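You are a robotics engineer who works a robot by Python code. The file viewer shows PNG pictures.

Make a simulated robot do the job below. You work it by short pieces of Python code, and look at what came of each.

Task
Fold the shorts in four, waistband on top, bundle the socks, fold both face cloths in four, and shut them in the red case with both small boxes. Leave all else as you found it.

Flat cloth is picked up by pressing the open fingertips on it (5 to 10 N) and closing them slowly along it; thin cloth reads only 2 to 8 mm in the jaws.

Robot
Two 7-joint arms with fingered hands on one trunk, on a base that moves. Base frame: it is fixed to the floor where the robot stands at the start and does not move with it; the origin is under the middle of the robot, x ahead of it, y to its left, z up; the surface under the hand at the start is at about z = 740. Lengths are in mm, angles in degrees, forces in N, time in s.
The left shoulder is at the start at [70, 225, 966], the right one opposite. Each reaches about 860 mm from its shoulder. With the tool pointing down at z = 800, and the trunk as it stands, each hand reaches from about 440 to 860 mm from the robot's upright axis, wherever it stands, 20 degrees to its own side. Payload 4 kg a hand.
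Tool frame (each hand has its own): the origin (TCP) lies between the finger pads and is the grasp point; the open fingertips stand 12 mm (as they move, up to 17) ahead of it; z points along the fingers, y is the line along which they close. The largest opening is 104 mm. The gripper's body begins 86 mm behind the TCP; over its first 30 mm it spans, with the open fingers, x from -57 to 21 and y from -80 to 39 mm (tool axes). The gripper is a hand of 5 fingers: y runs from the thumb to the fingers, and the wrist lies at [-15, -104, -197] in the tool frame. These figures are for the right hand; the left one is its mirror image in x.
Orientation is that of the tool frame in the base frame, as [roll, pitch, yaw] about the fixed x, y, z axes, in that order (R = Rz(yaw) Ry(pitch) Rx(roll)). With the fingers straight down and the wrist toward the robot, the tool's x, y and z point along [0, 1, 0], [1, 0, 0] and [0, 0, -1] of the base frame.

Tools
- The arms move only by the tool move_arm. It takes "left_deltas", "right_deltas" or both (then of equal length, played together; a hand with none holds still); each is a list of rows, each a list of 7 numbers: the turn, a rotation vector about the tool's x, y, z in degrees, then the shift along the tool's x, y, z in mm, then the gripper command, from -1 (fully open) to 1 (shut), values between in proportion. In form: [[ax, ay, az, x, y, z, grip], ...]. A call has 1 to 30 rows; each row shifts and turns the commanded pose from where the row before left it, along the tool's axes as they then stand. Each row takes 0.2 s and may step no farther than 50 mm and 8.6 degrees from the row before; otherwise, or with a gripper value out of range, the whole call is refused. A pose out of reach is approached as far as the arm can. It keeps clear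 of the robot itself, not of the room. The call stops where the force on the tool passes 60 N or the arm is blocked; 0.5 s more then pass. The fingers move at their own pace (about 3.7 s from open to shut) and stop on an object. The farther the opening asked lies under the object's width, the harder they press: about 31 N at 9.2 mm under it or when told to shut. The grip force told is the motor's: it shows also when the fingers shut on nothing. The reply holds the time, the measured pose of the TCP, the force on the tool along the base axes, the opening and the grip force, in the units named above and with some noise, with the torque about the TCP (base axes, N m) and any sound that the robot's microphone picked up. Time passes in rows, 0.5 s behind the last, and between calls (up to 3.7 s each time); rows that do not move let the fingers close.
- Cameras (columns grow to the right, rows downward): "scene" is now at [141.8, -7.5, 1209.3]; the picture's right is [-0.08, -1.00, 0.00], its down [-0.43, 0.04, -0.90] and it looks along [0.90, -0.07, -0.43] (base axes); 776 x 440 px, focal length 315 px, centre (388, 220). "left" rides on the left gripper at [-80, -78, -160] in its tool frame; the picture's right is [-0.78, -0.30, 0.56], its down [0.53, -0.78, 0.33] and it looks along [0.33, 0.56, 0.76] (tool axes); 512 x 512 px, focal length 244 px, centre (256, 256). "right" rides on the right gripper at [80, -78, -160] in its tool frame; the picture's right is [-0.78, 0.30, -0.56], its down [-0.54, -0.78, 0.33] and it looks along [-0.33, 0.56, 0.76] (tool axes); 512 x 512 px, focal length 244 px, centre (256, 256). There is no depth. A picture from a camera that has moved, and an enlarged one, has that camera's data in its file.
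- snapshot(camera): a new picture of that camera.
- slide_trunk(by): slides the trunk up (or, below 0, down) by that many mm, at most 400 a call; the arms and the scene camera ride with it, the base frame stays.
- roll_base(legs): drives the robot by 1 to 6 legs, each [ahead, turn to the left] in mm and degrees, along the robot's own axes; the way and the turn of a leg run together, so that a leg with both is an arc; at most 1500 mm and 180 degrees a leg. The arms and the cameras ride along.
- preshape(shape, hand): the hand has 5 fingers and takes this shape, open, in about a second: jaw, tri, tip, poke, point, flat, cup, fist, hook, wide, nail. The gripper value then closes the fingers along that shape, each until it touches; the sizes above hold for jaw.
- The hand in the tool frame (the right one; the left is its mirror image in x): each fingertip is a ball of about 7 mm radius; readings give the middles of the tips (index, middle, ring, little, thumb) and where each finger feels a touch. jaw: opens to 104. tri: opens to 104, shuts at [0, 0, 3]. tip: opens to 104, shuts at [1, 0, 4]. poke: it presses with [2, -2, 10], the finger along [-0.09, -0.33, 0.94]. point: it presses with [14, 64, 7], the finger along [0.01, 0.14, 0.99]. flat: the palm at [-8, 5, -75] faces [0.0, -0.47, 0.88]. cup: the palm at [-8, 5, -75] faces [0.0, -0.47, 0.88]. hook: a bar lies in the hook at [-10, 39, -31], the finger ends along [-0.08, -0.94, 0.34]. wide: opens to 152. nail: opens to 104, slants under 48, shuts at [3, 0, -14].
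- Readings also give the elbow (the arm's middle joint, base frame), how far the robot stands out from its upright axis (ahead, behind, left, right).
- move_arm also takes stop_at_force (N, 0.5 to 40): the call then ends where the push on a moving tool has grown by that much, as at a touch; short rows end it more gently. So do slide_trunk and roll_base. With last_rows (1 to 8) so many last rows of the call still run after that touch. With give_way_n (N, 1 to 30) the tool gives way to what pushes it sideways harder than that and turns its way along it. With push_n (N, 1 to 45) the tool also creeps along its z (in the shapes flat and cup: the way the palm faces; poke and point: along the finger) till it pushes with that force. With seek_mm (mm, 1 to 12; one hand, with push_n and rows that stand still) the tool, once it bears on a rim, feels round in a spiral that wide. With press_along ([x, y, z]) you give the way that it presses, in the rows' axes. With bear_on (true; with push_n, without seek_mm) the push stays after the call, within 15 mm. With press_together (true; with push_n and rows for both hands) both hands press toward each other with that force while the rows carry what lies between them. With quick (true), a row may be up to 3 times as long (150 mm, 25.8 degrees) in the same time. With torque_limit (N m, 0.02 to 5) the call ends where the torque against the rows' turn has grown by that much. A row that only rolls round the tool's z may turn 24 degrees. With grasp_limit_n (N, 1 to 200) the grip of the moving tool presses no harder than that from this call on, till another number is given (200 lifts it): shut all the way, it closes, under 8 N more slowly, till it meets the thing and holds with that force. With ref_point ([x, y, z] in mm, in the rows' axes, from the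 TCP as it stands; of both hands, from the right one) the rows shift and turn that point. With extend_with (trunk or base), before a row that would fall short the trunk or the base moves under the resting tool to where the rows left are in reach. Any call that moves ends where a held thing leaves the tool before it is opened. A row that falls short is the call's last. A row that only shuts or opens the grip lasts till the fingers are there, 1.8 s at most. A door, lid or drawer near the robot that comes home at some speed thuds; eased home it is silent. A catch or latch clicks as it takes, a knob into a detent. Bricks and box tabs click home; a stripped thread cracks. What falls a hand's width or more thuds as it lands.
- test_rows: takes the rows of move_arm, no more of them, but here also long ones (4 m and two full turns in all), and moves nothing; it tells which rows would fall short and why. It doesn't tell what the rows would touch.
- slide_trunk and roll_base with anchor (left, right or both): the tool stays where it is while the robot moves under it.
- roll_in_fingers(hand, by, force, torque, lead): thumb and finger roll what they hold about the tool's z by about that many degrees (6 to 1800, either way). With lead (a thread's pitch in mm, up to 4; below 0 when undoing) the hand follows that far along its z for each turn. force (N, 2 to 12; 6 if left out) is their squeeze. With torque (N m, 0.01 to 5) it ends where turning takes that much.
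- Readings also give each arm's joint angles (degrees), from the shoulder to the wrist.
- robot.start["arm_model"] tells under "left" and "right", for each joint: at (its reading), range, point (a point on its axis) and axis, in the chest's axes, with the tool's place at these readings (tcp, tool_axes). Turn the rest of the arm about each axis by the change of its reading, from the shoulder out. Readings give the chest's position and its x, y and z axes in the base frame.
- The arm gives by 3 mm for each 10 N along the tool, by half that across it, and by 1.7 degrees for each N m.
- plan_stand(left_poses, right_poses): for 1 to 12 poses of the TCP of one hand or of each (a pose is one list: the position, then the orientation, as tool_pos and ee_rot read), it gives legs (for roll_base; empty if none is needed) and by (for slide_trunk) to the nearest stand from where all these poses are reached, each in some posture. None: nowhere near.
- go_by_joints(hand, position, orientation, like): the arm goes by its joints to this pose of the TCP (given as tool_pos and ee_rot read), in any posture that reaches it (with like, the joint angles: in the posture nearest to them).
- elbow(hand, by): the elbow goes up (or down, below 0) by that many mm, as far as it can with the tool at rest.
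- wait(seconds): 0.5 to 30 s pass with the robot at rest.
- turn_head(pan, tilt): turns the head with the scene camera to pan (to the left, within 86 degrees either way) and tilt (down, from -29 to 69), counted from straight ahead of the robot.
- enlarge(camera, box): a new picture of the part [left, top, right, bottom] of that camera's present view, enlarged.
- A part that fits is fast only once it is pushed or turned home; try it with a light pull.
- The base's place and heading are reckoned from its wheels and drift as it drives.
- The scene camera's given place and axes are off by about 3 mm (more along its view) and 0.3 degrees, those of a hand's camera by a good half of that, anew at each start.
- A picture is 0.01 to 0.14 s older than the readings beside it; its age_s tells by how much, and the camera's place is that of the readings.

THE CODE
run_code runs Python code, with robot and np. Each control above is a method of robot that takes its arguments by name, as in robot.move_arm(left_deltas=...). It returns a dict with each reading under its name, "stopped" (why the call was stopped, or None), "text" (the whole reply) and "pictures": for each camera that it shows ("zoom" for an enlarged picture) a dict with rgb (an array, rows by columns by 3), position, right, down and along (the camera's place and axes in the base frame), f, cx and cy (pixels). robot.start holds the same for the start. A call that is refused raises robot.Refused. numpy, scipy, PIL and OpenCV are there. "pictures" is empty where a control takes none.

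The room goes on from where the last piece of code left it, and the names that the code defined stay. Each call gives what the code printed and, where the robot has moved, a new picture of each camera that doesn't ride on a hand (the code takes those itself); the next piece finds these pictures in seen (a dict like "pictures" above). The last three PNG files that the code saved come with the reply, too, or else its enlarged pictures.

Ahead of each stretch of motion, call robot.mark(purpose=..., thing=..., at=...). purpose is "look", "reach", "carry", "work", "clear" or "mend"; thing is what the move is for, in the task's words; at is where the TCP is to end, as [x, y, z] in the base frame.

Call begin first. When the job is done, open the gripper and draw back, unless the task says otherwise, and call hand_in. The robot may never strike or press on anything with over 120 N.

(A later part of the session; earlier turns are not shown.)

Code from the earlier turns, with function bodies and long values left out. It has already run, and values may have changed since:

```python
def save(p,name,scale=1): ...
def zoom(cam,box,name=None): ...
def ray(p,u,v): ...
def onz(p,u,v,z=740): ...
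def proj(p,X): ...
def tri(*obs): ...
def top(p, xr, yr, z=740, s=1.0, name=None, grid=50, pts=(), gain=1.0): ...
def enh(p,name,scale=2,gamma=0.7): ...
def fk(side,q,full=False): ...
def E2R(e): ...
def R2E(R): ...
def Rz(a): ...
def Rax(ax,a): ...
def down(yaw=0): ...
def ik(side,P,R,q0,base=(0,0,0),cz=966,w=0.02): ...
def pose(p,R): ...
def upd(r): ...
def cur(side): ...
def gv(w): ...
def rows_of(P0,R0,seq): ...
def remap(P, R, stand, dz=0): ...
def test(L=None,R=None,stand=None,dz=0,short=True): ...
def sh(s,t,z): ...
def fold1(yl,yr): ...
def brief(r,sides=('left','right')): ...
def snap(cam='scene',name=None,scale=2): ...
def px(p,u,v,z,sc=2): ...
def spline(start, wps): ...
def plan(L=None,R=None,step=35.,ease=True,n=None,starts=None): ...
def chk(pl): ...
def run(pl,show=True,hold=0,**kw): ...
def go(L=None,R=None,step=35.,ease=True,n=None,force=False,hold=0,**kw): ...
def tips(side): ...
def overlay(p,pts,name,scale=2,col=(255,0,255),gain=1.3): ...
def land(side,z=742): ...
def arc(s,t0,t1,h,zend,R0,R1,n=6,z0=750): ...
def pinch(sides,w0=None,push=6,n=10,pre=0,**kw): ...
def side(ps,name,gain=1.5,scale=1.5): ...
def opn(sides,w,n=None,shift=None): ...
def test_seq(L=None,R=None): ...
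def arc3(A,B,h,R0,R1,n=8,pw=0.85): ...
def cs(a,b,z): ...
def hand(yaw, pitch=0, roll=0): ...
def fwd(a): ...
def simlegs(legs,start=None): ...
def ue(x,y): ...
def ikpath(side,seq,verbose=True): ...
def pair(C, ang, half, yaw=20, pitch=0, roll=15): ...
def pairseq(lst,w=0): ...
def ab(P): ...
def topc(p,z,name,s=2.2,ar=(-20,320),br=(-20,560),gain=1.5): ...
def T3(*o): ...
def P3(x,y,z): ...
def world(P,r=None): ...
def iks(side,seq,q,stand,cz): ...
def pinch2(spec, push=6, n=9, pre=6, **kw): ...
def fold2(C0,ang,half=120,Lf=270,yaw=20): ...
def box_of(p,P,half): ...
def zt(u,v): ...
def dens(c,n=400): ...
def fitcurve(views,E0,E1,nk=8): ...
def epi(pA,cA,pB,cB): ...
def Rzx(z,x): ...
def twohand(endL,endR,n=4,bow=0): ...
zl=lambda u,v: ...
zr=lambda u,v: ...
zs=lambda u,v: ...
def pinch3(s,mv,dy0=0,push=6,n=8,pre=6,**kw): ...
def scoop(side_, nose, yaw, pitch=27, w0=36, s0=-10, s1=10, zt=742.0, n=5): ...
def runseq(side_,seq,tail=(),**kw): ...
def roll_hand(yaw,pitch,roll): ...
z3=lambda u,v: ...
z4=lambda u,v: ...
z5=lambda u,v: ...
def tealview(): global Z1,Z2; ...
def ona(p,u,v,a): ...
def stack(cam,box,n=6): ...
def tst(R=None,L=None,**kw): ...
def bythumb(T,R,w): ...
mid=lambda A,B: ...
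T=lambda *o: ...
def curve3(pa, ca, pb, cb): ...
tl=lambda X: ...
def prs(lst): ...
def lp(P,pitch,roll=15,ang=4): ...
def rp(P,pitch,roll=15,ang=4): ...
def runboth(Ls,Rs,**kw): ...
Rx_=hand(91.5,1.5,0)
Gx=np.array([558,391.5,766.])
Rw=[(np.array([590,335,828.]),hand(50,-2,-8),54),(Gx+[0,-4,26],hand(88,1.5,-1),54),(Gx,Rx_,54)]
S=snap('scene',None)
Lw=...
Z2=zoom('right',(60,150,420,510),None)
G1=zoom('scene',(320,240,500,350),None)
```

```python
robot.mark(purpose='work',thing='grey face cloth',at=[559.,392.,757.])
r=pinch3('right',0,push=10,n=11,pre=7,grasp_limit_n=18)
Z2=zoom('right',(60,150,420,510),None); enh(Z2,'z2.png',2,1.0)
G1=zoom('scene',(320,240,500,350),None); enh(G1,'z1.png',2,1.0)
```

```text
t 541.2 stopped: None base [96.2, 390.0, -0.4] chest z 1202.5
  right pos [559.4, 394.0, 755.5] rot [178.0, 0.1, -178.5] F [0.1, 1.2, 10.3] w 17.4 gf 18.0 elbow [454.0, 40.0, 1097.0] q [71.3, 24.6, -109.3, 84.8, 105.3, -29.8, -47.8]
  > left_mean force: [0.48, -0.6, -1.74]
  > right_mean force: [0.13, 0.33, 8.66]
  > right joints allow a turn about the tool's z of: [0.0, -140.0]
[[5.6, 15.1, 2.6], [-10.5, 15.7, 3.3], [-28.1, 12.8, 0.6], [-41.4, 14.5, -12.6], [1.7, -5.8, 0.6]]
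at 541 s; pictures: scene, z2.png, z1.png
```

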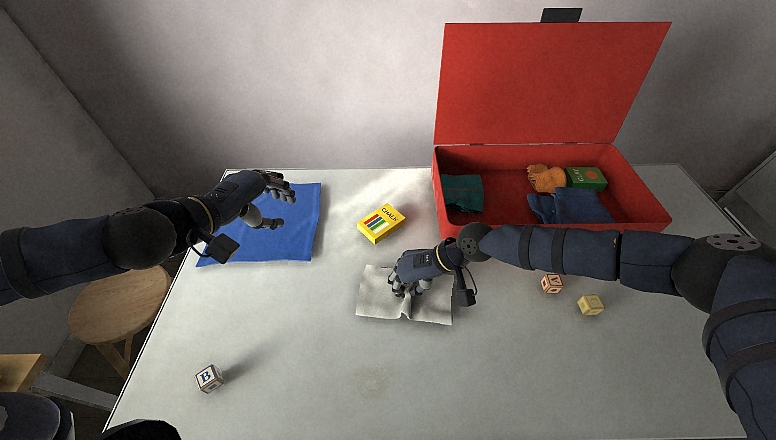

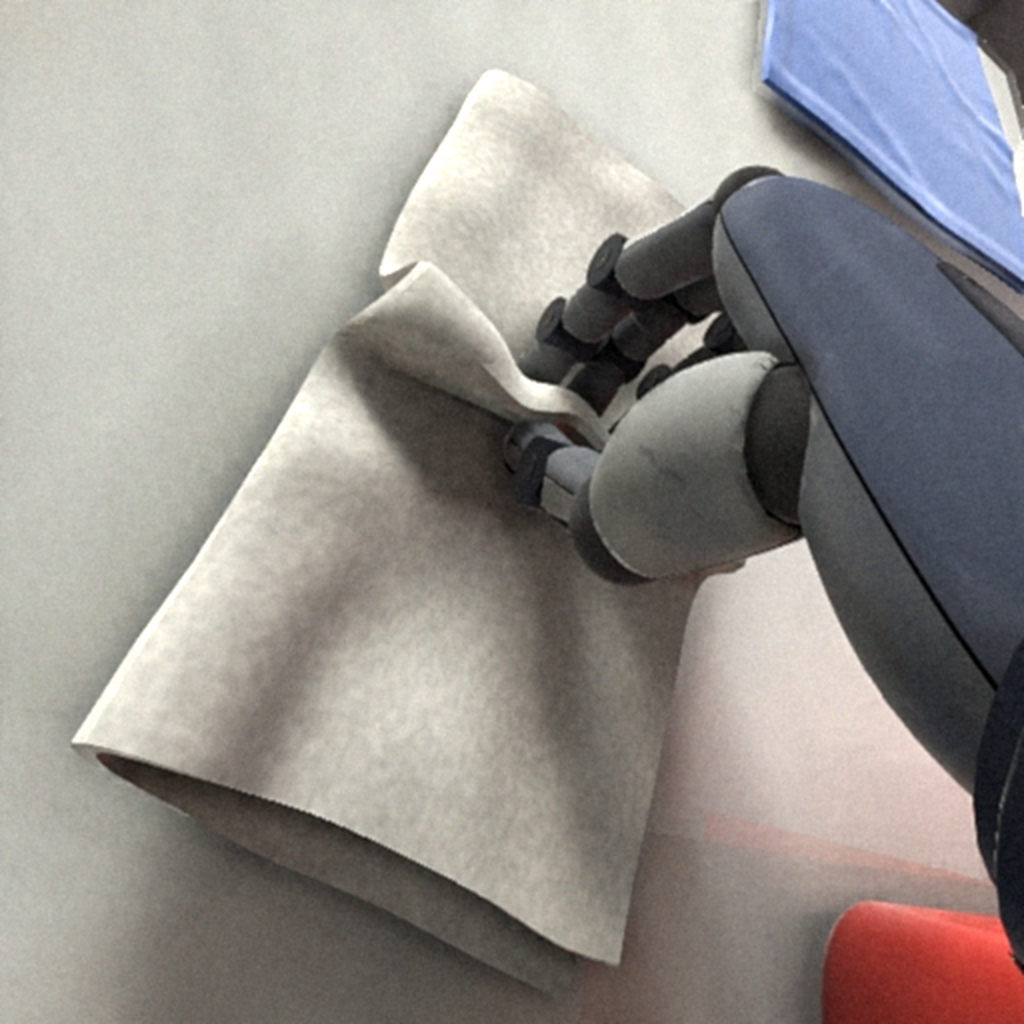

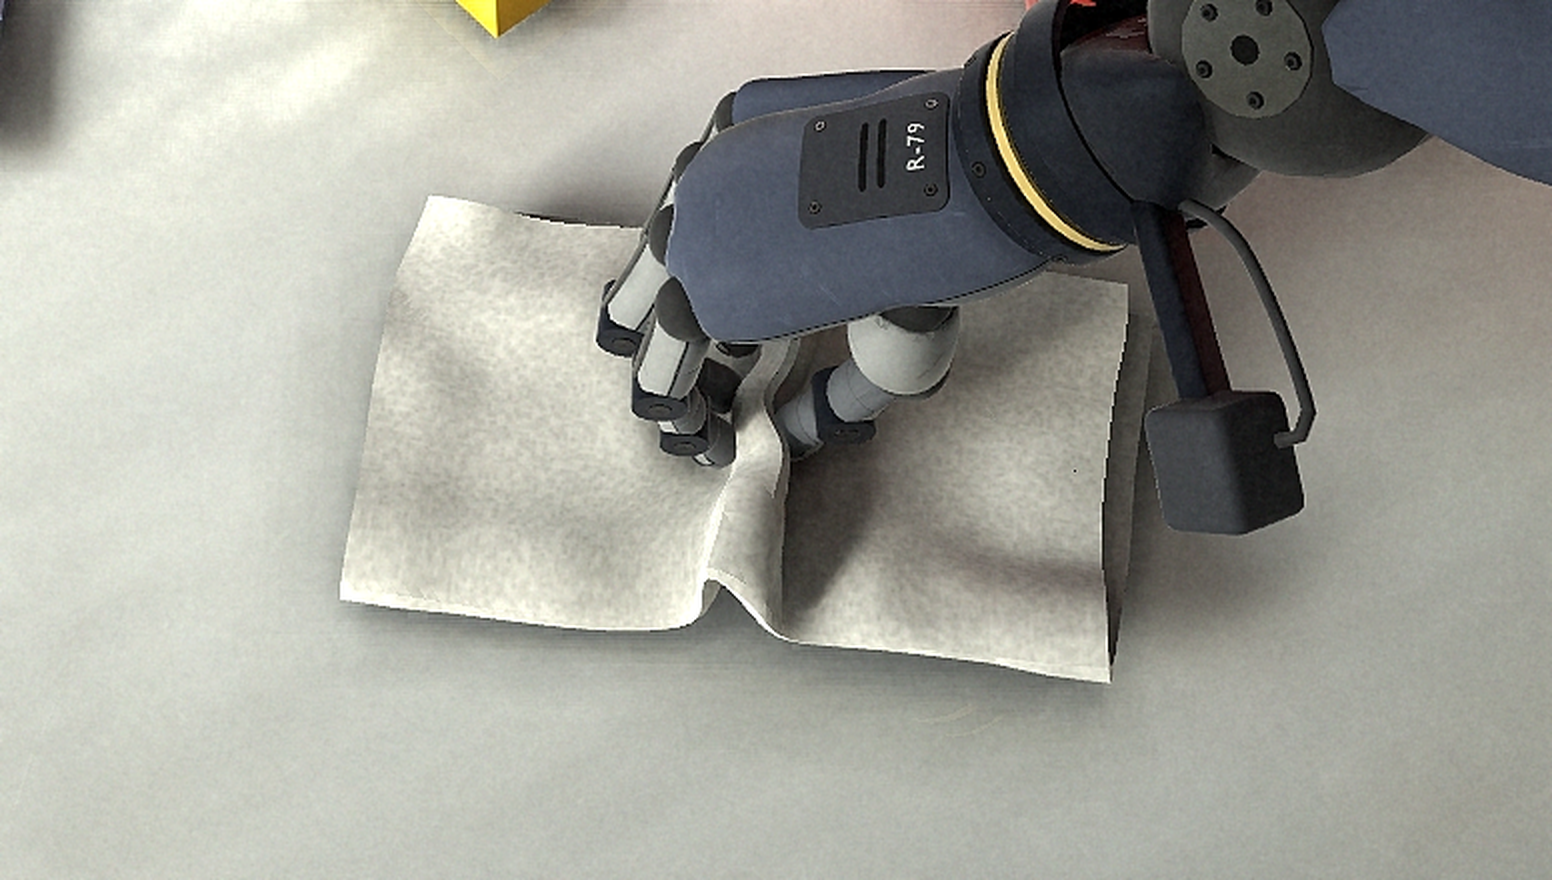

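```python
Pc,Rc=cur('right')
Rw=[(Pc+[0,0,50],Rc,0),(Pc+[0,0,110],Rc,0),(Pc+[12,-12,170],hand(84,1,0),0)]
print(tst(R=Rw))
robot.mark(purpose='work',thing='grey face cloth',at=[float(x) for x in Rw[-1][0]])
r=go(R=Rw,step=16)
Z2=zoom('right',(60,150,420,510),None); enh(Z2,'z2.png',2,1.0)
G1=zoom('scene',(340,190,500,320),None); enh(G1,'z1.png',2,1.0)
Lp=snap('left','l.png',2)
print([l for l in r['text'].split('\n') if l.startswith(('stands','chest','trunk'))])
```

```text
every row is in reach
t 544.3 stopped: None base [96.2, 390.0, -0.4] chest z 1202.4
  right pos [570.7, 381.4, 921.2] rot [179.5, -0.1, 174.0] F [-0.3, -0.6, -0.7] w 15.3 gf 18.2 elbow [454.0, 3.0, 1209.0] q [92.6, 31.8, -108.4, 102.2, 102.8, -37.1, -22.6]
  > right joints allow a turn about the tool's z of: [10.0, -160.0]
['trunk travel left (down, up): [-698.0, 242.0]', 'stands out: [540.0, 270.0, 620.0, 450.0]', 'chest position: [96.1, 387.3, 1202.4]', 'chest axes: [[1.0, -0.0055, -0.0002], [0.0055, 1.0, 0.0], [0.0002, 0.0, 1.0]]']
at 546 s; pictures: scene, z2.png, z1.png, l.png
```

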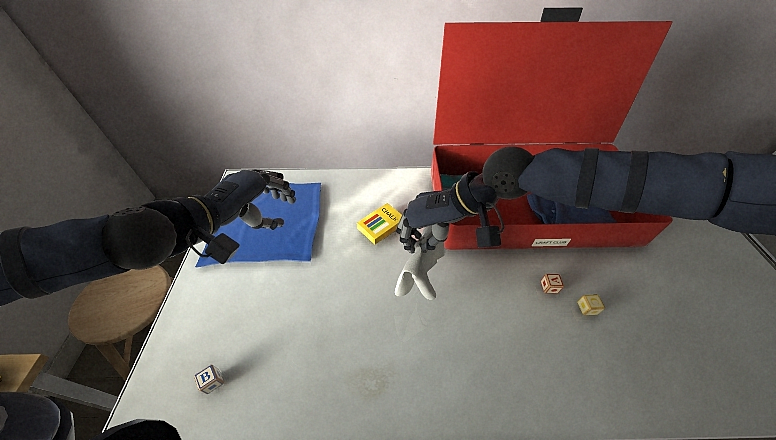

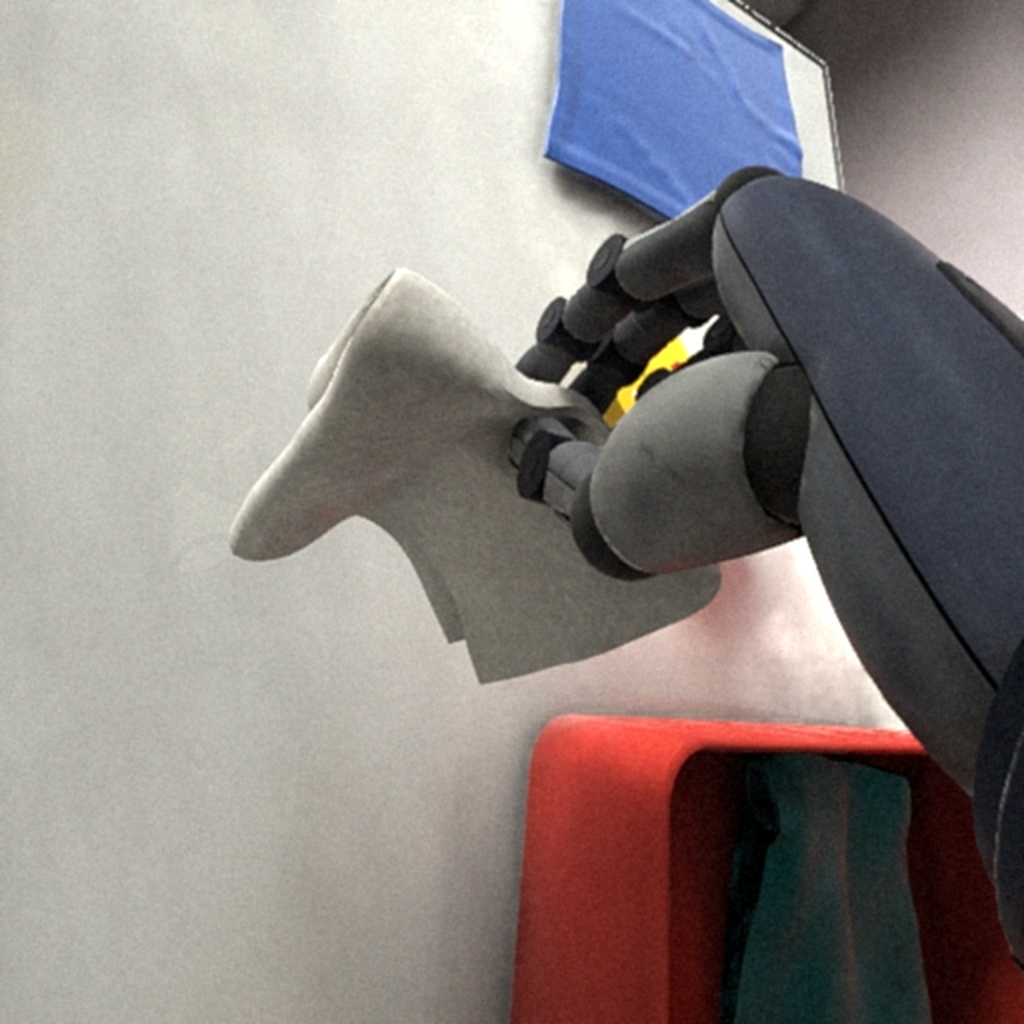

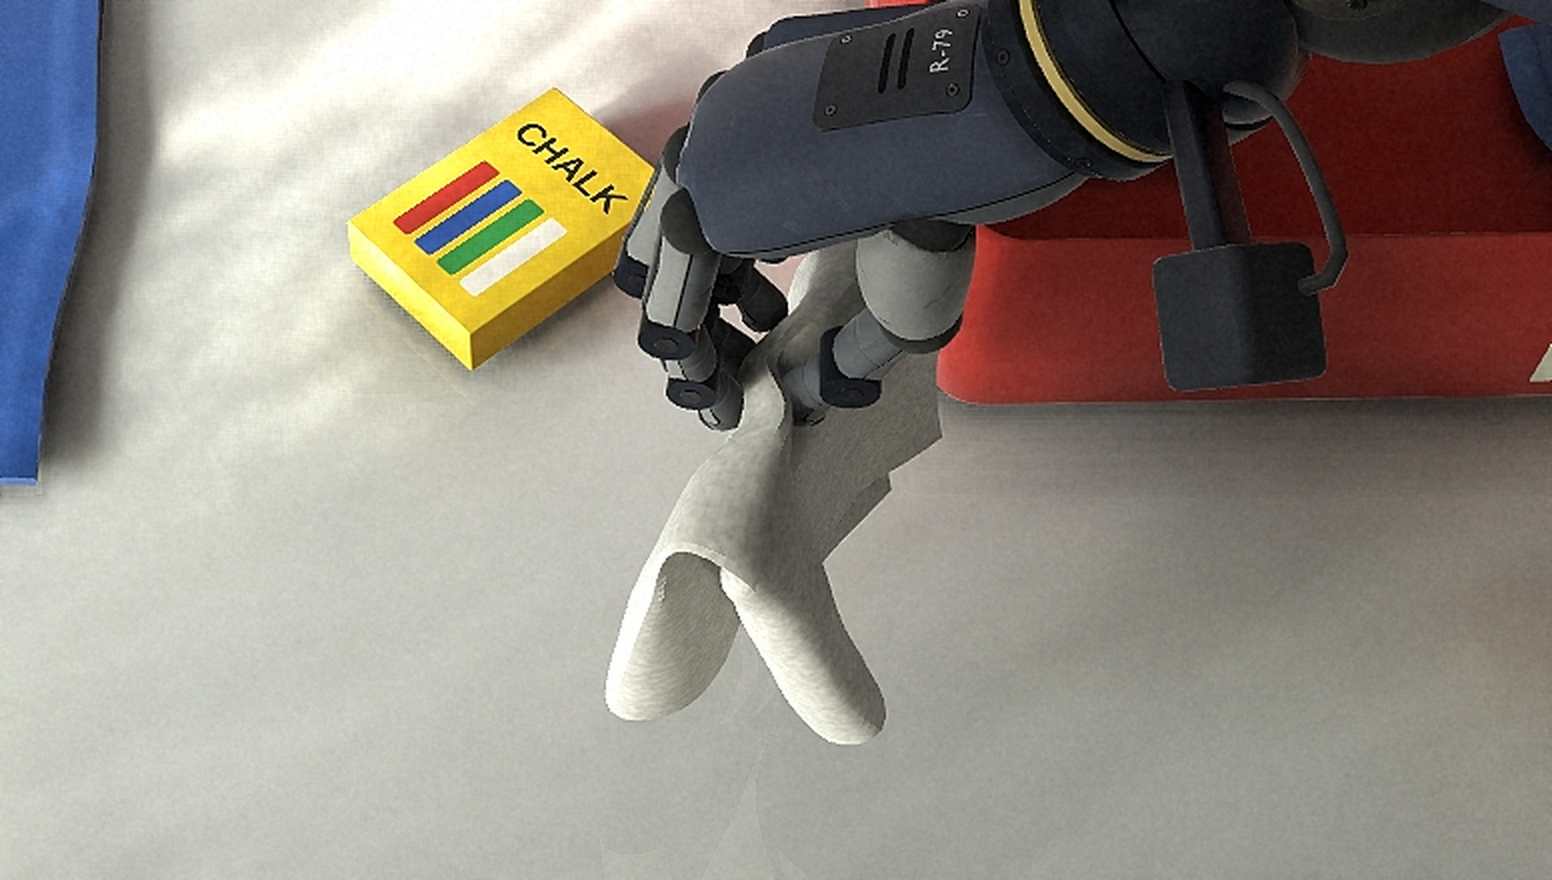

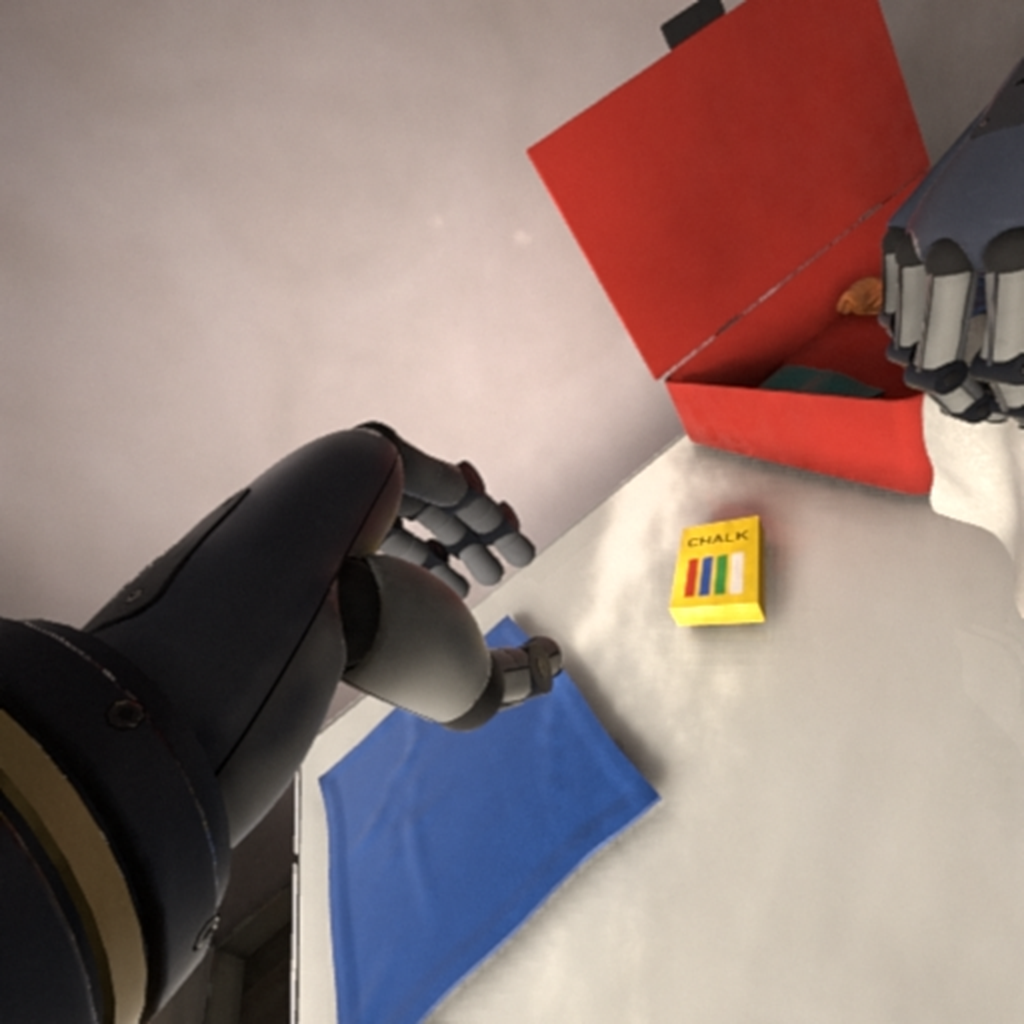

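```python
ZT1=stack('scene',(525,0,600,42),2); enh(ZT1,'z1.png',1.5,0.5)
ZT2=stack('left',(315,0,375,45),2); enh(ZT2,'z2.png',1.5,0.5)
S=snap('scene','s.png',2)
print('chalk',T((G1,555,88),(Lp,680,526)),T((G1,347,225),(Lp,670,607)),T((G1,470,322),(Lp,762,603)))
```

```text
chalk (array([825.1, 481.5, 762.4]), [3.3, 3.3]) (array([737.2, 551.1, 765.5]), [2.1, 2.1]) (array([690.7, 494.4, 766.7]), [2.5, 2.5])
at 546 s; pictures: z1.png, z2.png, s.png
```

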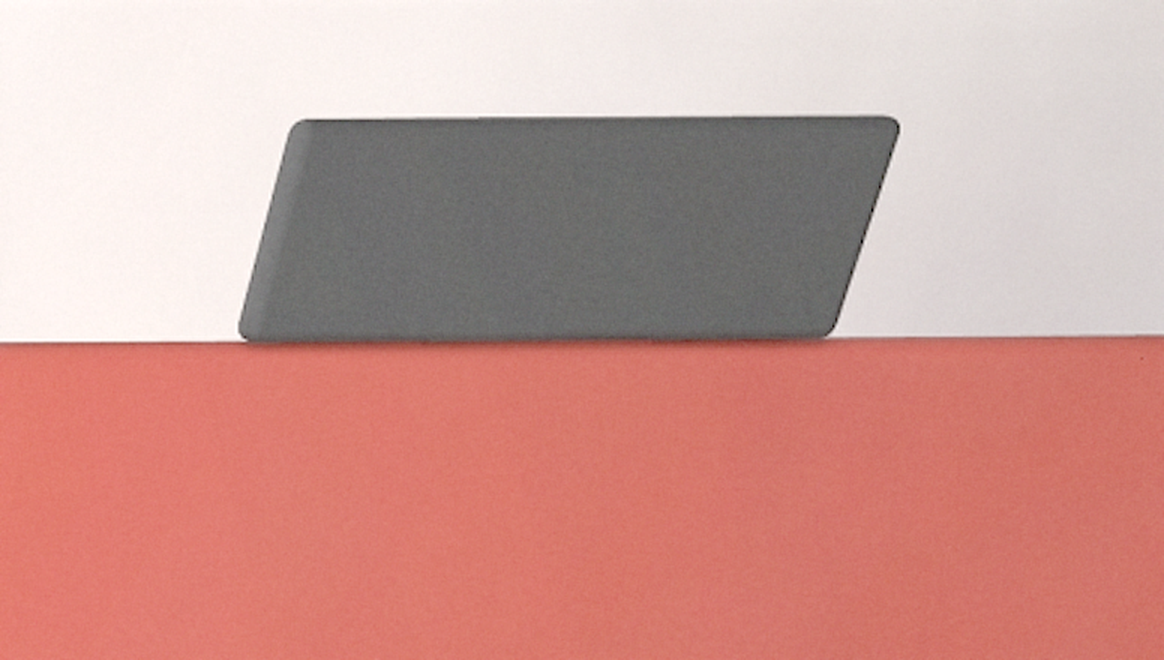

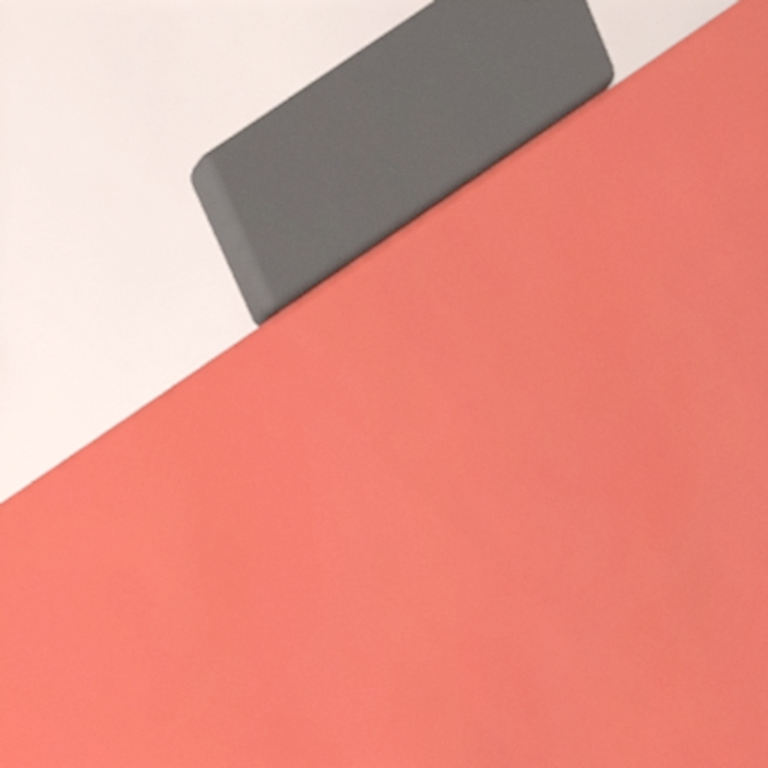

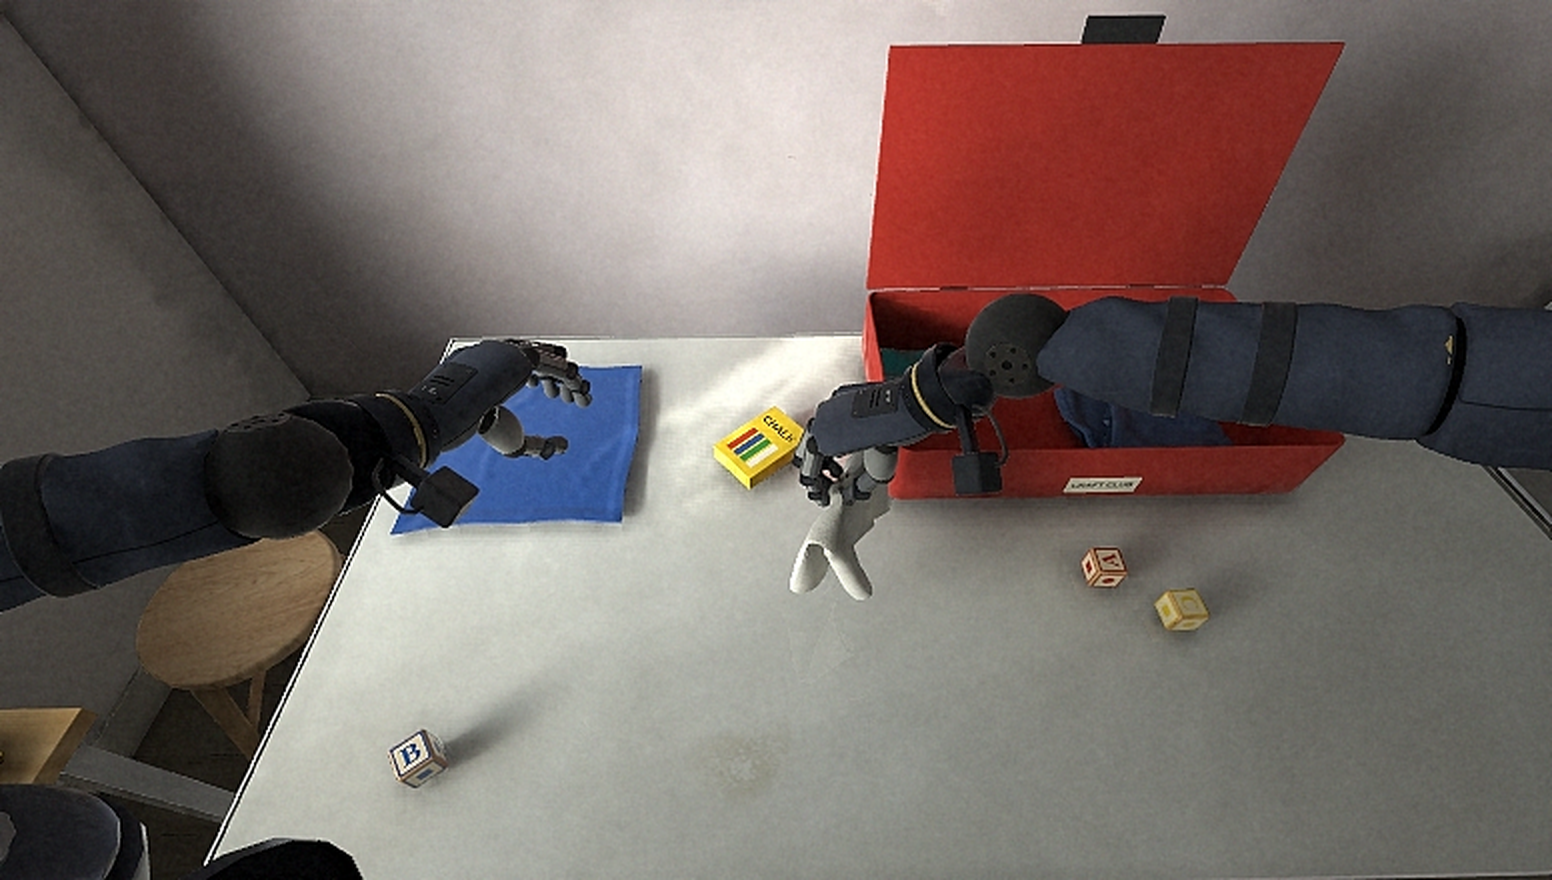

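```python
for z in(600,750,900): print('side table corner',z,px(S,95,712,z).round(),px(S,55,780,z).round())
t15=lambda *o:tri(*[(p,u/1.5,v/1.5) for p,u,v in o])
TabTL=t15((ZT1,305,121),(ZT2,212,152)); TabBL=t15((ZT1,258,341),(ZT2,276,314)); TabBR=t15((ZT1,833,337),(ZT2,613,84))
print('tab',TabTL,ab(TabTL[0]),TabBL,ab(TabBL[0]),TabBR,ab(TabBR[0]))
LTL=T((S,889,46),(Lp,527,151)); LHL=T((S,867,289),(Lp,658,379)); LHR=T((S,1226,287),(Lp,930,166))
for x in(LTL,LHL,LHR): print(x,ab(x[0]))
```

```text
side table corner 600 [ 349. 1260.  600.] [ 276. 1244.  600.]
side table corner 750 [ 326. 1100.  750.] [ 266. 1087.  750.]
side table corner 900 [302. 940. 900.] [256. 930. 900.]
tab (array([1095.2,  155.9, 1170.7]), [1.6, 1.6]) [ 365.  216. 1171.] (array([1093.8,  153.3, 1143.3]), [2.6, 2.6]) [ 363.  218. 1143.] (array([1108. ,   66.8, 1143.4]), [2.9, 2.9]) [ 365.  306. 1143.]
(array([1058.2,  378. , 1141.7]), [1.3, 1.3]) [ 360.   -9. 1142.]
(array([999.8, 367.9, 842.6]), [1.6, 1.6]) [301.  -8. 843.]
(array([1086.5, -162.6,  837.7]), [3.7, 3.7]) [310. 530. 838.]
at 546 s; pictures: none, as the robot has not moved
```

```python
q0=np.array([87.3, 67.2, -84.9, 99.3, 58.0, -65.6, 52.5])
for hd in (40,48,56):
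    st=[96.2,390,hd]; print('heading',hd)
    iks('right',[(cs(72,208,877),hand(8,4,0)),(cs(150,208,822),hand(8,-3,0)),(cs(236,208,775),hand(8,-10,0))],q0,st,1081)
    print(' lid')
    for cz in (1081,1200):
        iks('right',[(cs(300,235,1100),hand(0,30,0)),(cs(368,235,1162),hand(0,35,0))],q0,st,cz)
```

```text
heading 40
  q [ 88. 113. -91. 103.  71. -49.  29.] err 0.0 0.0 elbow [ 411.  -47. 1085.] wrist [ 690.   90. 1066.]
  q [ 85.  95. -96.  78.  81. -47.  20.] err 0.0 0.0 elbow [ 502.    5. 1080.] wrist [ 791.  105. 1024.]
  q [ 75.  66. -87.  29. 101. -52.  -8.] err 0.0 0.0 elbow [ 595.  131. 1043.] wrist [901. 121. 987.]
 lid
  q [102.  79. -75.  55.  59. -48.  16.] err 0.0 0.0 elbow [ 560.   67. 1103.] wrist [ 845.  113. 1219.]
  q [113.  53. -62.   7.  60. -37. -16.] err 6.9 0.7 elbow [ 604.  191. 1173.] wrist [ 895.  125. 1259.]
  q [ 88.  85. -84.  61.  57. -31.  33.] err 0.0 0.0 elbow [ 542.   44. 1200.] wrist [ 845.  113. 1219.]
  q [ 94.  67. -77.  31.  71. -28.   6.] err 0.0 0.0 elbow [ 596.  127. 1215.] wrist [ 902.  123. 1264.]
heading 48
  q [ 91. 125. -93. 103.  74. -49.  24.] err 0.0 0.0 elbow [ 402.  -26. 1077.] wrist [ 690.   90. 1066.]
  q [  91.  107. -101.   79.   82.  -47.   16.] err 0.0 0.0 elbow [ 497.   19. 1077.] wrist [ 791.  105. 1024.]
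  q [ 76.  80. -97.  35. 110. -49.  -8.] err 0.0 0.0 elbow [ 599.  132. 1059.] wrist [901. 121. 987.]
 lid
  q [101.  91. -70.  58.  59. -50.  13.] err 0.0 0.0 elbow [ 564.   80. 1090.] wrist [ 845.  113. 1219.]
  q [121.  63. -66.   8.  59. -40. -20.] err 0.9 0.1 elbow [ 615.  203. 1173.] wrist [ 901.  123. 1263.]
  q [ 89.  97. -85.  64.  61. -30.  30.] err 0.0 0.0 elbow [ 540.   54. 1202.] wrist [ 845.  113. 1219.]
  q [ 96.  81. -80.  37.  72. -29.   6.] err 0.0 0.0 elbow [ 596.  126. 1211.] wrist [ 902.  123. 1264.]
heading 56
  q [ 95. 137. -93. 102.  76. -51.  16.] err 0.0 0.0 elbow [ 392.   -0. 1062.] wrist [ 690.   90. 1066.]
  q [  97.  119. -102.   79.   82.  -50.   11.] err 0.0 0.0 elbow [ 489.   38. 1059.] wrist [ 791.  105. 1024.]
  q [  86.   91. -116.   37.  121.  -46.  -13.] err 0.0 0.0 elbow [ 603.  148. 1071.] wrist [901. 121. 987.]
 lid
  q [ 99. 101. -65.  58.  60. -51.   8.] err 0.0 0.0 elbow [ 566.   99. 1082.] wrist [ 845.  113. 1219.]
  q [132.  74. -66.  13.  49. -43. -21.] err 0.1 0.0 elbow [ 623.  211. 1161.] wrist [ 902.  123. 1264.]
  q [ 92. 109. -87.  64.  66. -29.  24.] err 0.0 0.0 elbow [ 538.   72. 1198.] wrist [ 845.  113. 1219.]
  q [ 99.  93. -79.  39.  73. -30.   0.] err 0.0 0.0 elbow [ 598.  140. 1205.] wrist [ 902.  123. 1264.]
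at 546 s; pictures: none, as the robot has not moved
```

```python
am=robot.start['arm_model']['right']; print([j['range'] for j in am['joints']] if 'joints' in am else am)
def lidpt(phi,r=319,b=240,t=4): 
    c,s=np.cos(np.radians(phi)),np.sin(np.radians(phi)); return cs(303-r*c+t*s,b,841+r*s+t*c)
for st,cz,yaw in(([96.2,390,40],1200,8),([96.2,390,40],1200,-8),([96.2,390,40],1150,0)):
    print(st,cz,yaw)
    iks('right',[(lidpt(ph),hand(yaw,p,0)) for ph,p in((101,36),(80,34),(60,34),(40,37),(20,42),(0,46))],np.array([94.,67,-77,31,71,-28,6]),st,cz)
```

```text
{'at': [152.62, 32.1, -101.53, 73.71, -70.01, 98.3, -139.16], 'range': [[-66.0, 170.0], [-23.0, 147.0], [-147.0, 147.0], [2.0, 144.0], [-164.0, 164.0], [-115.0, 115.0], [-172.0, 172.0]], 'point': [[69.9, -155.0, 0.1], [69.9, -225.0, 0.1], [108.4, -277.7, 74.5], [206.7, -383.8, 255.7], [262.4, -334.4, 324.3], [369.8, -197.9, 443.7], [403.0, -197.9, 399.9]], 'axis': [[0.0, -1.0, 0.0], [0.888, 0.0, -0.4598], [0.3895, -0.5315, 0.7522], [-0.8213, 0.1693, 0.5448], [0.5094, 0.6476, 0.5667], [-0.5222, 0.7561, -0.3946], [0.6032, 0.0005, -0.7976]], 'slides': [False, False, False, False, False, False, False], 'tcp': [474.6, -182.9, 246.7], 'tool_axes': [[-0.0008, 1.0, -0.0001], [1.0, 0.0008, 0.0018], [0.0018, -0.0001, -1.0]]}
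[96.2, 390, 40] 1200 8
  q [ 90.  65. -62.  21.  92. -30. -29.] err 0.0 0.0 elbow [ 602.  141. 1210.] wrist [ 905.   90. 1252.]
  q [ 83.  96. -73.  73.  70. -31.  19.] err 0.0 0.0 elbow [4.960e+02 1.000e+00 1.208e+03] wrist [ 794.   74. 1261.]
  q [ 90. 115. -86.  99.  56. -28.  37.] err 0.0 0.0 elbow [ 400.  -51. 1203.] wrist [ 690.   58. 1224.]
  q [ 106.  132. -105.  115.   39.  -24.   42.] err 0.0 0.0 elbow [ 309.  -61. 1136.] wrist [ 600.   45. 1144.]
  q [ 110.  144. -124.  116.  -25.  -11.   92.] err 0.1 0.0 elbow [ 246.  -49. 1099.] wrist [ 537.   36. 1031.]
  q [ 117.  144. -144.  103.  -97.  -22.  157.] err 4.7 0.7 elbow [ 253.  -38. 1068.] wrist [514.  29. 913.]
[96.2, 390, 40] 1200 -8
  q [ 92.  68. -79.  37.  48. -30.  33.] err 0.0 0.0 elbow [ 594.  124. 1209.] wrist [ 901.  146. 1252.]
  q [ 91.  93. -80.  80.  39. -45.  52.] err 0.0 0.0 elbow [ 508.   10. 1204.] wrist [ 790.  128. 1261.]
  q [ 93. 111. -87. 105.  32. -48.  64.] err 0.0 0.0 elbow [ 419.  -43. 1197.] wrist [ 686.  113. 1224.]
  q [ 101.  127. -106.  122.   11.  -45.   77.] err 0.0 0.0 elbow [ 333.  -63. 1159.] wrist [ 596.  102. 1144.]
  q [ 117.  144. -130.  124.  -20.  -37.   85.] err 0.0 0.0 elbow [ 255.  -39. 1072.] wrist [ 533.   95. 1031.]
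  q [ 118.  144. -144.  112.  -53.  -33.  115.] err 23.4 3.3 elbow [ 255.  -36. 1065.] wrist [516.  74. 937.]
[96.2, 390, 40] 1150 0
  q [100.  65. -76.  26.  71. -31.  -1.] err 0.0 0.0 elbow [ 599.  138. 1183.] wrist [ 901.  118. 1252.]
  q [ 99.  92. -78.  75.  54. -45.  29.] err 0.0 0.0 elbow [ 511.   13. 1155.] wrist [ 790.  101. 1261.]
  q [100. 112. -83. 101.  49. -46.  41.] err 0.0 0.0 elbow [ 418.  -43. 1135.] wrist [ 686.   86. 1224.]
  q [108. 130. -98. 120.  35. -40.  49.] err 0.0 0.0 elbow [ 322.  -61. 1088.] wrist [ 596.   73. 1144.]
  q [ 110.  144. -117.  125.   -3.  -26.   75.] err 0.0 0.0 elbow [ 245.  -50. 1056.] wrist [ 533.   65. 1031.]
  q [ 112.  144. -140.  114.  -62.  -29.  125.] err 0.0 0.0 elbow [ 246.  -44. 1037.] wrist [507.  62. 907.]
at 546 s; pictures: none, as the robot has not moved
```

```python
LIM=np.array(am['range'])
def margin(seq,q,st,cz):
    m=1e9; qs=[]
    for w in seq:
        q,e,a=ik('right',w[0],w[1],q,st,cz); qs.append(q)
        mm=min((q-LIM[:,0]).min(),(LIM[:,1]-q).min(),q[3]-15)-e*3
        m=min(m,mm)
    return round(float(m)),qs
def along(v): return (np.array([337.,0,0])+Rz(8.5)@np.array([-180,v,0]))[:2]
print(ue(96.2,390))
res=[]
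for v in (421,300,200,100,0):
    for hd in (20,30,40,50):
        for cz in (1080,1140,1200):
            st=[*along(v),hd]; best=None
            for yaw in (-8,8,24):
                m,qs=margin([(lidpt(ph),hand(yaw,p,0)) for ph,p in((101,38),(80,34),(60,32),(40,32),(20,33),(0,35))],np.array([94.,67,-77,31,71,-28,6]),st,cz)
                if best is None or m>best[0]: best=(m,yaw)
            ml,_=margin([(cs(72,208,877),hand(8,4,0)),(cs(150,208,822),hand(8,-3,0)),(cs(236,208,775),hand(8,-10,0))],q0,st,cz)
            mc,_=margin([(np.array([755,488,757.]),hand(45,0,0))],q0,st,cz)
            res.append((v,hd,cz,best,ml,mc))
for x in res:
    if x[3][0]>=3: print(x)
```

```text
-180.50934955700143
(421, 30, 1200, (8, -8), -82, 53)
(421, 40, 1080, (3, -8), 14, 43)
(421, 40, 1140, (3, -8), -2, 49)
(421, 40, 1200, (3, -8), -43, 53)
(421, 50, 1140, (3, -8), 12, 42)
(421, 50, 1200, (3, -8), -24, 49)
(300, 30, 1080, (6, 8), 22, 56)
(300, 30, 1140, (9, 8), 12, 53)
(300, 30, 1200, (14, 8), -25, 50)
(300, 40, 1080, (3, 8), 30, 53)
(300, 40, 1140, (3, -8), 29, 55)
(300, 40, 1200, (8, -8), 17, 55)
(300, 50, 1140, (3, 8), 29, 49)
(300, 50, 1200, (3, -8), 28, 55)
(200, 30, 1080, (4, -8), 25, 39)
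(200, 30, 1140, (8, 24), 16, 36)
(200, 30, 1200, (13, 24), -14, 31)
(200, 40, 1140, (3, 24), 28, 53)
(200, 40, 1200, (5, -8), 24, 47)
(200, 50, 1140, (3, 24), 23, 56)
(100, 30, 1080, (6, 8), 17, 13)
(100, 30, 1140, (8, 8), 3, -17)
(100, 30, 1200, (12, 8), -39, -66)
(100, 40, 1140, (3, -8), 30, 30)
(100, 40, 1200, (6, 8), 20, 16)
(100, 50, 1200, (3, -8), 27, 38)
(0, 30, 1200, (12, 24), -96, -236)
(0, 40, 1080, (6, 8), 24, -56)
(0, 40, 1140, (9, 8), 15, -91)
(0, 40, 1200, (12, 8), -17, -142)
(0, 50, 1200, (7, 8), 25, -47)
at 546 s; pictures: none, as the robot has not moved
```

```python
for hd in (30,33,36):
    st=[96.2,390,hd]
    for a_,p_ in((236,-10),(232,-5),(225,-8)):
        print(hd,a_,p_,[margin([(cs(72,208,877),hand(8,4,0)),(cs(150,208,822),hand(8,-3,0)),(cs(a_,208,775),hand(4,p_,0))],q0,st,cz)[0] for cz in (1040,1080)],end=' | ')
    print()
    for cz in (1160,1200,1240):
        m,qs=margin([(lidpt(ph),hand(y_,p,0)) for ph,p,y_ in((101,38,-6),(80,34,-6),(60,32,-4),(40,32,0),(20,32,4),(0,33,4))],np.array([94.,67,-77,31,71,-28,6]),st,cz)
        print('  lid',cz,m,qs[0].round(),qs[-2].round(),qs[-1].round())
```

```text
30 236 -10 [-3, -16] | 30 232 -5 [22, 18] | 30 225 -8 [19, 15] | 
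  lid 1160 -2 [ 98.  44. -80.  13.  66. -25.  10.] [ 104.  122. -116.  122.   15.  -31.   68.] [ 127.  134. -143.  115.   -3.  -23.   66.]
  lid 1200 3 [ 93.  48. -81.  21.  58. -23.  23.] [ 105.  121. -125.  119.    0.  -29.   81.] [  95.  106. -144.  110.  -47.  -41.  136.]
  lid 1240 3 [ 88.  49. -80.  23.  53. -20.  30.] [ 103.  117. -132.  115.  -18.  -29.  101.] [  82.   93. -144.  104.  -50.  -53.  151.]
33 236 -10 [9, 2] | 33 232 -5 [26, 23] | 33 225 -8 [24, 20] | 
  lid 1160 7 [ 98.  54. -81.  25.  58. -27.  20.] [ 106.  128. -116.  122.   20.  -30.   61.] [ 126.  140. -138.  115.    3.  -21.   57.]
  lid 1200 3 [ 92.  56. -80.  29.  53. -25.  28.] [ 107.  127. -124.  119.    5.  -27.   73.] [  97.  113. -144.  110.  -49.  -38.  135.]
  lid 1240 3 [ 86.  57. -77.  30.  47. -22.  35.] [ 108.  125. -132.  116.  -12.  -26.   90.] [  80.   97. -144.  104.  -52.  -54.  153.]
36 236 -10 [15, 10] | 36 232 -5 [29, 26] | 36 225 -8 [27, 24] | 
  lid 1160 3 [ 97.  60. -80.  30.  54. -29.  23.] [ 107.  134. -114.  122.   24.  -29.   55.] [ 123.  144. -134.  115.    5.  -20.   55.]
  lid 1200 3 [ 91.  62. -79.  34.  50. -26.  31.] [ 108.  133. -122.  120.    9.  -25.   67.] [ 125.  144. -141.  110.  -10.  -16.   68.]
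  lid 1240 -29 [ 85.  63. -76.  35.  45. -23.  37.] [ 110.  132. -130.  116.   -7.  -23.   81.] [ 128.  144. -144.  104.  -14.  -12.   71.]
at 546 s; pictures: none, as the robot has not moved
```

```python
Rw=[(np.array([625,320,980.]),hand(62,1,0),0),(np.array([715,215,1000.]),hand(32,2,0),0),(cs(74,208,1000),hand(8,4,0),0)]
print(tst(R=Rw))
robot.mark(purpose='carry',thing='grey face cloth',at=[float(x) for x in cs(232,208,775)])
r=go(R=Rw,step=28)
r=upd(robot.roll_base(legs=[[0,33.4]],anchor='right')); brief(r)
r=upd(robot.turn_head(pan=-45,tilt=46))
S=snap('scene','s.png',2); Rp=snap('right','r.png',2)
```

```text
every row is in reach
t 550.4 stopped: None base [96.2, 390.0, -0.4] chest z 1202.6
  right pos [806.7, 121.8, 999.2] rot [176.2, 0.2, 98.1] F [-0.8, -0.4, -0.4] w 13.0 gf 18.7 elbow [420.0, -40.0, 1261.0] q [104.9, 40.3, -118.3, 74.9, 83.9, -39.0, 34.0]
  > right joints allow a turn about the tool's z of: [110.0, -70.0]
t 556.1 stopped: None base [96.8, 385.5, 34.4] chest z 1201.6
  left pos [345.5, 859.8, 989.9] rot [152.1, 8.7, 107.9] F [-0.9, -1.2, -0.6] w 29.1 gf 0.2 elbow [-135.0, 900.0, 1186.0] q [47.6, 87.9, -68.3, 136.7, 10.9, -30.7, 82.3]
  right pos [812.0, 136.7, 999.0] rot [176.0, -0.4, 99.1] F [0.9, -0.6, -0.5] w 13.0 gf 18.5 elbow [429.0, -52.0, 1162.0] q [123.7, 102.9, -119.0, 100.6, 65.4, -58.2, 29.0]
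at 558 s; pictures: scene, s.png, r.png
```

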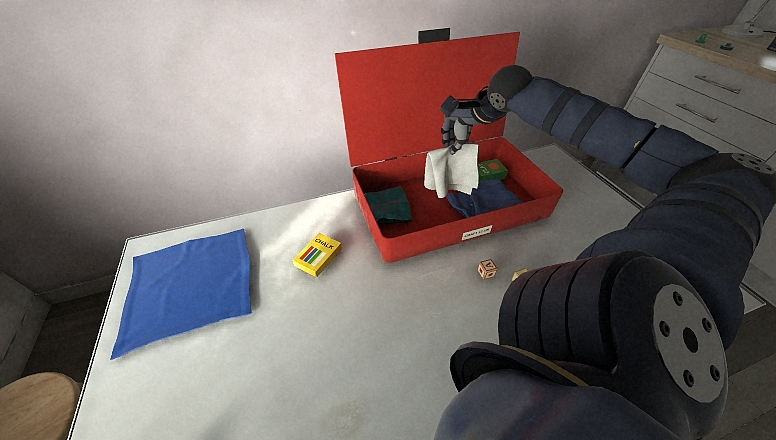

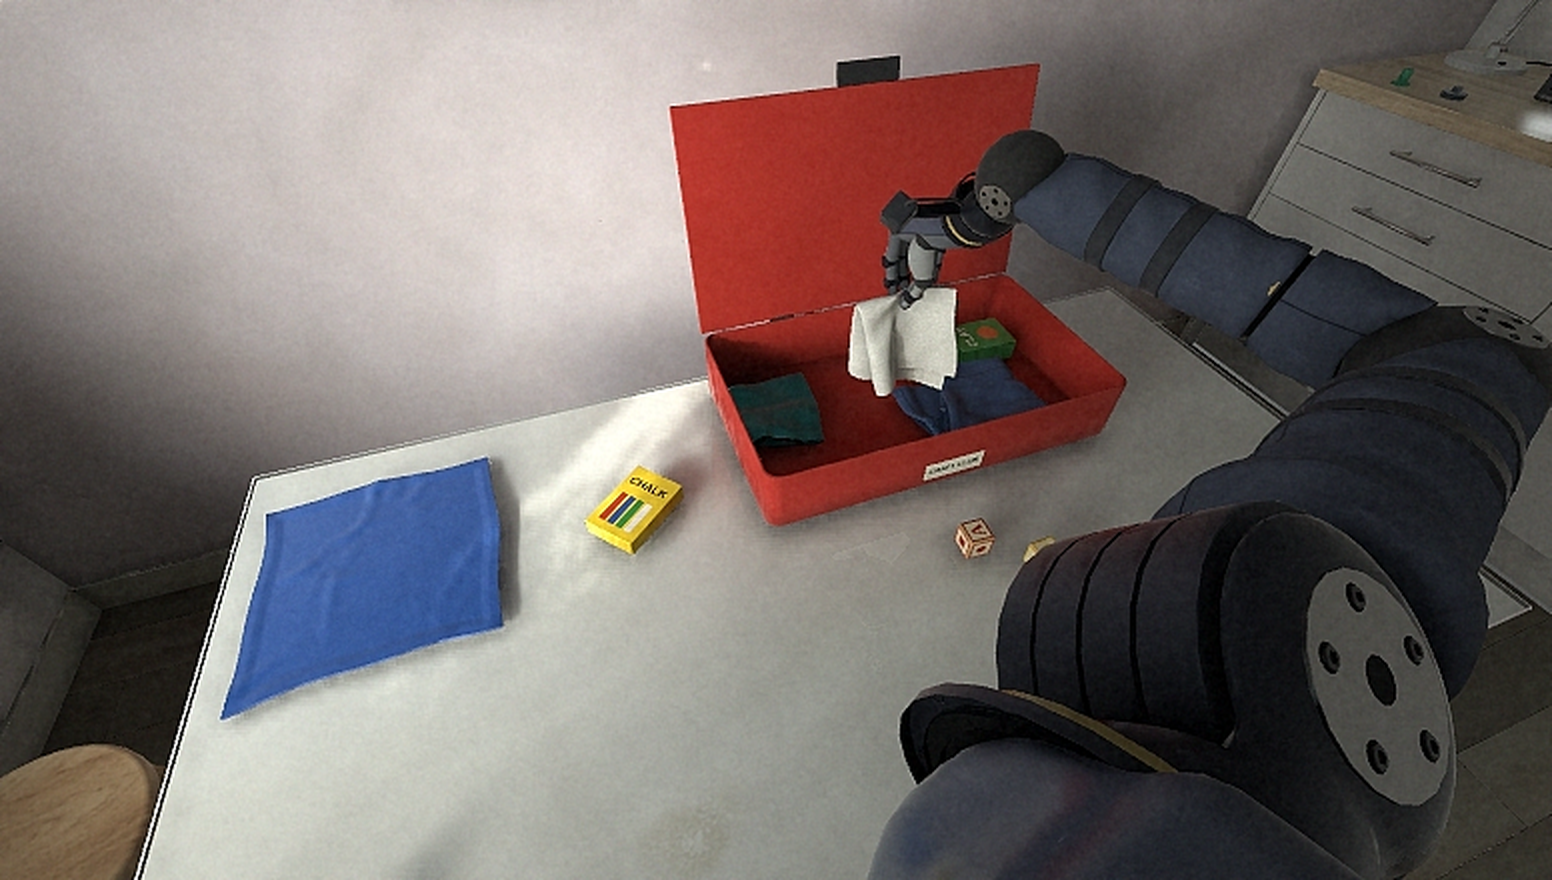

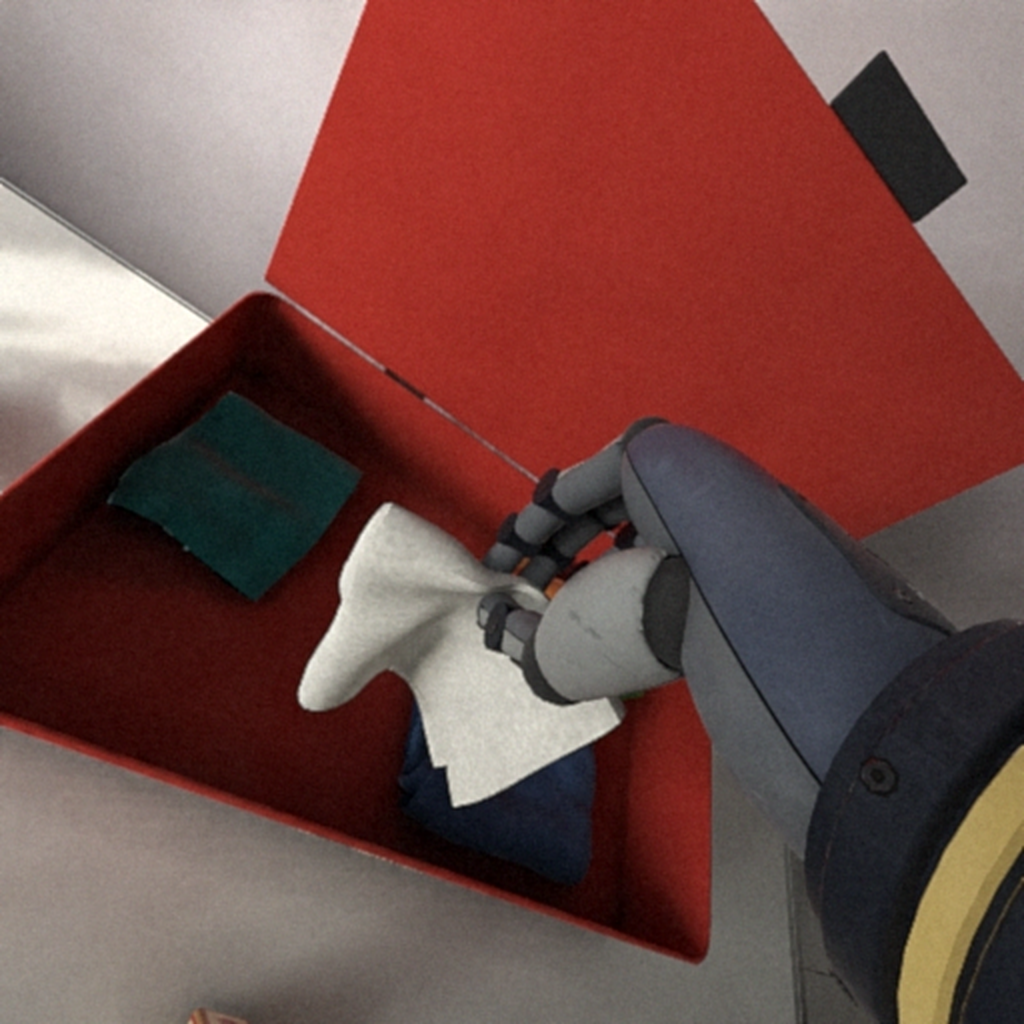

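```python
Z1=stack('scene',(345,130,575,265),3)
topc(Z1,755,'t.png',2.4,gain=1.8)
topc(Z1,838,'t2.png',2.0,ar=(-30,330),br=(-30,570),gain=1.4)
print(ab(cur('right')[0]))
print('hinge L',ab(T((S,702,333),(Rp,265,279))[0]),'tab TL',ab(T((S,838,61),(Rp,884,51))[0]),'tab TR',ab(T((S,900,56),(Rp,967,182))[0]),'tab BL',ab(T((S,838,87),(Rp,831,106))[0]))
print('teal corner',ab(T((S,823,441),(Rp,254,600))[0]),'grey corners',ab(T((S,941,389),(Rp,435,767))[0]),ab(T((S,955,376),(Rp,453,806))[0]),ab(T((S,880,394),(Rp,305,705))[0]),ab(T((S,957,289),(Rp,622,718))[0]))
```

```text
[ 82. 194. 999.]
hinge L [301.  -7. 844.] tab TL [ 354.  212. 1174.] tab TR [ 349.  295. 1174.] tab BL [ 342.  209. 1148.]
teal corner [116. 121. 747.] grey corners [ 42. 250. 873.] [ 23. 249. 910.] [ 41. 163. 890.] [  59.  250. 1013.]
at 558 s; pictures: t.png, t2.png
```

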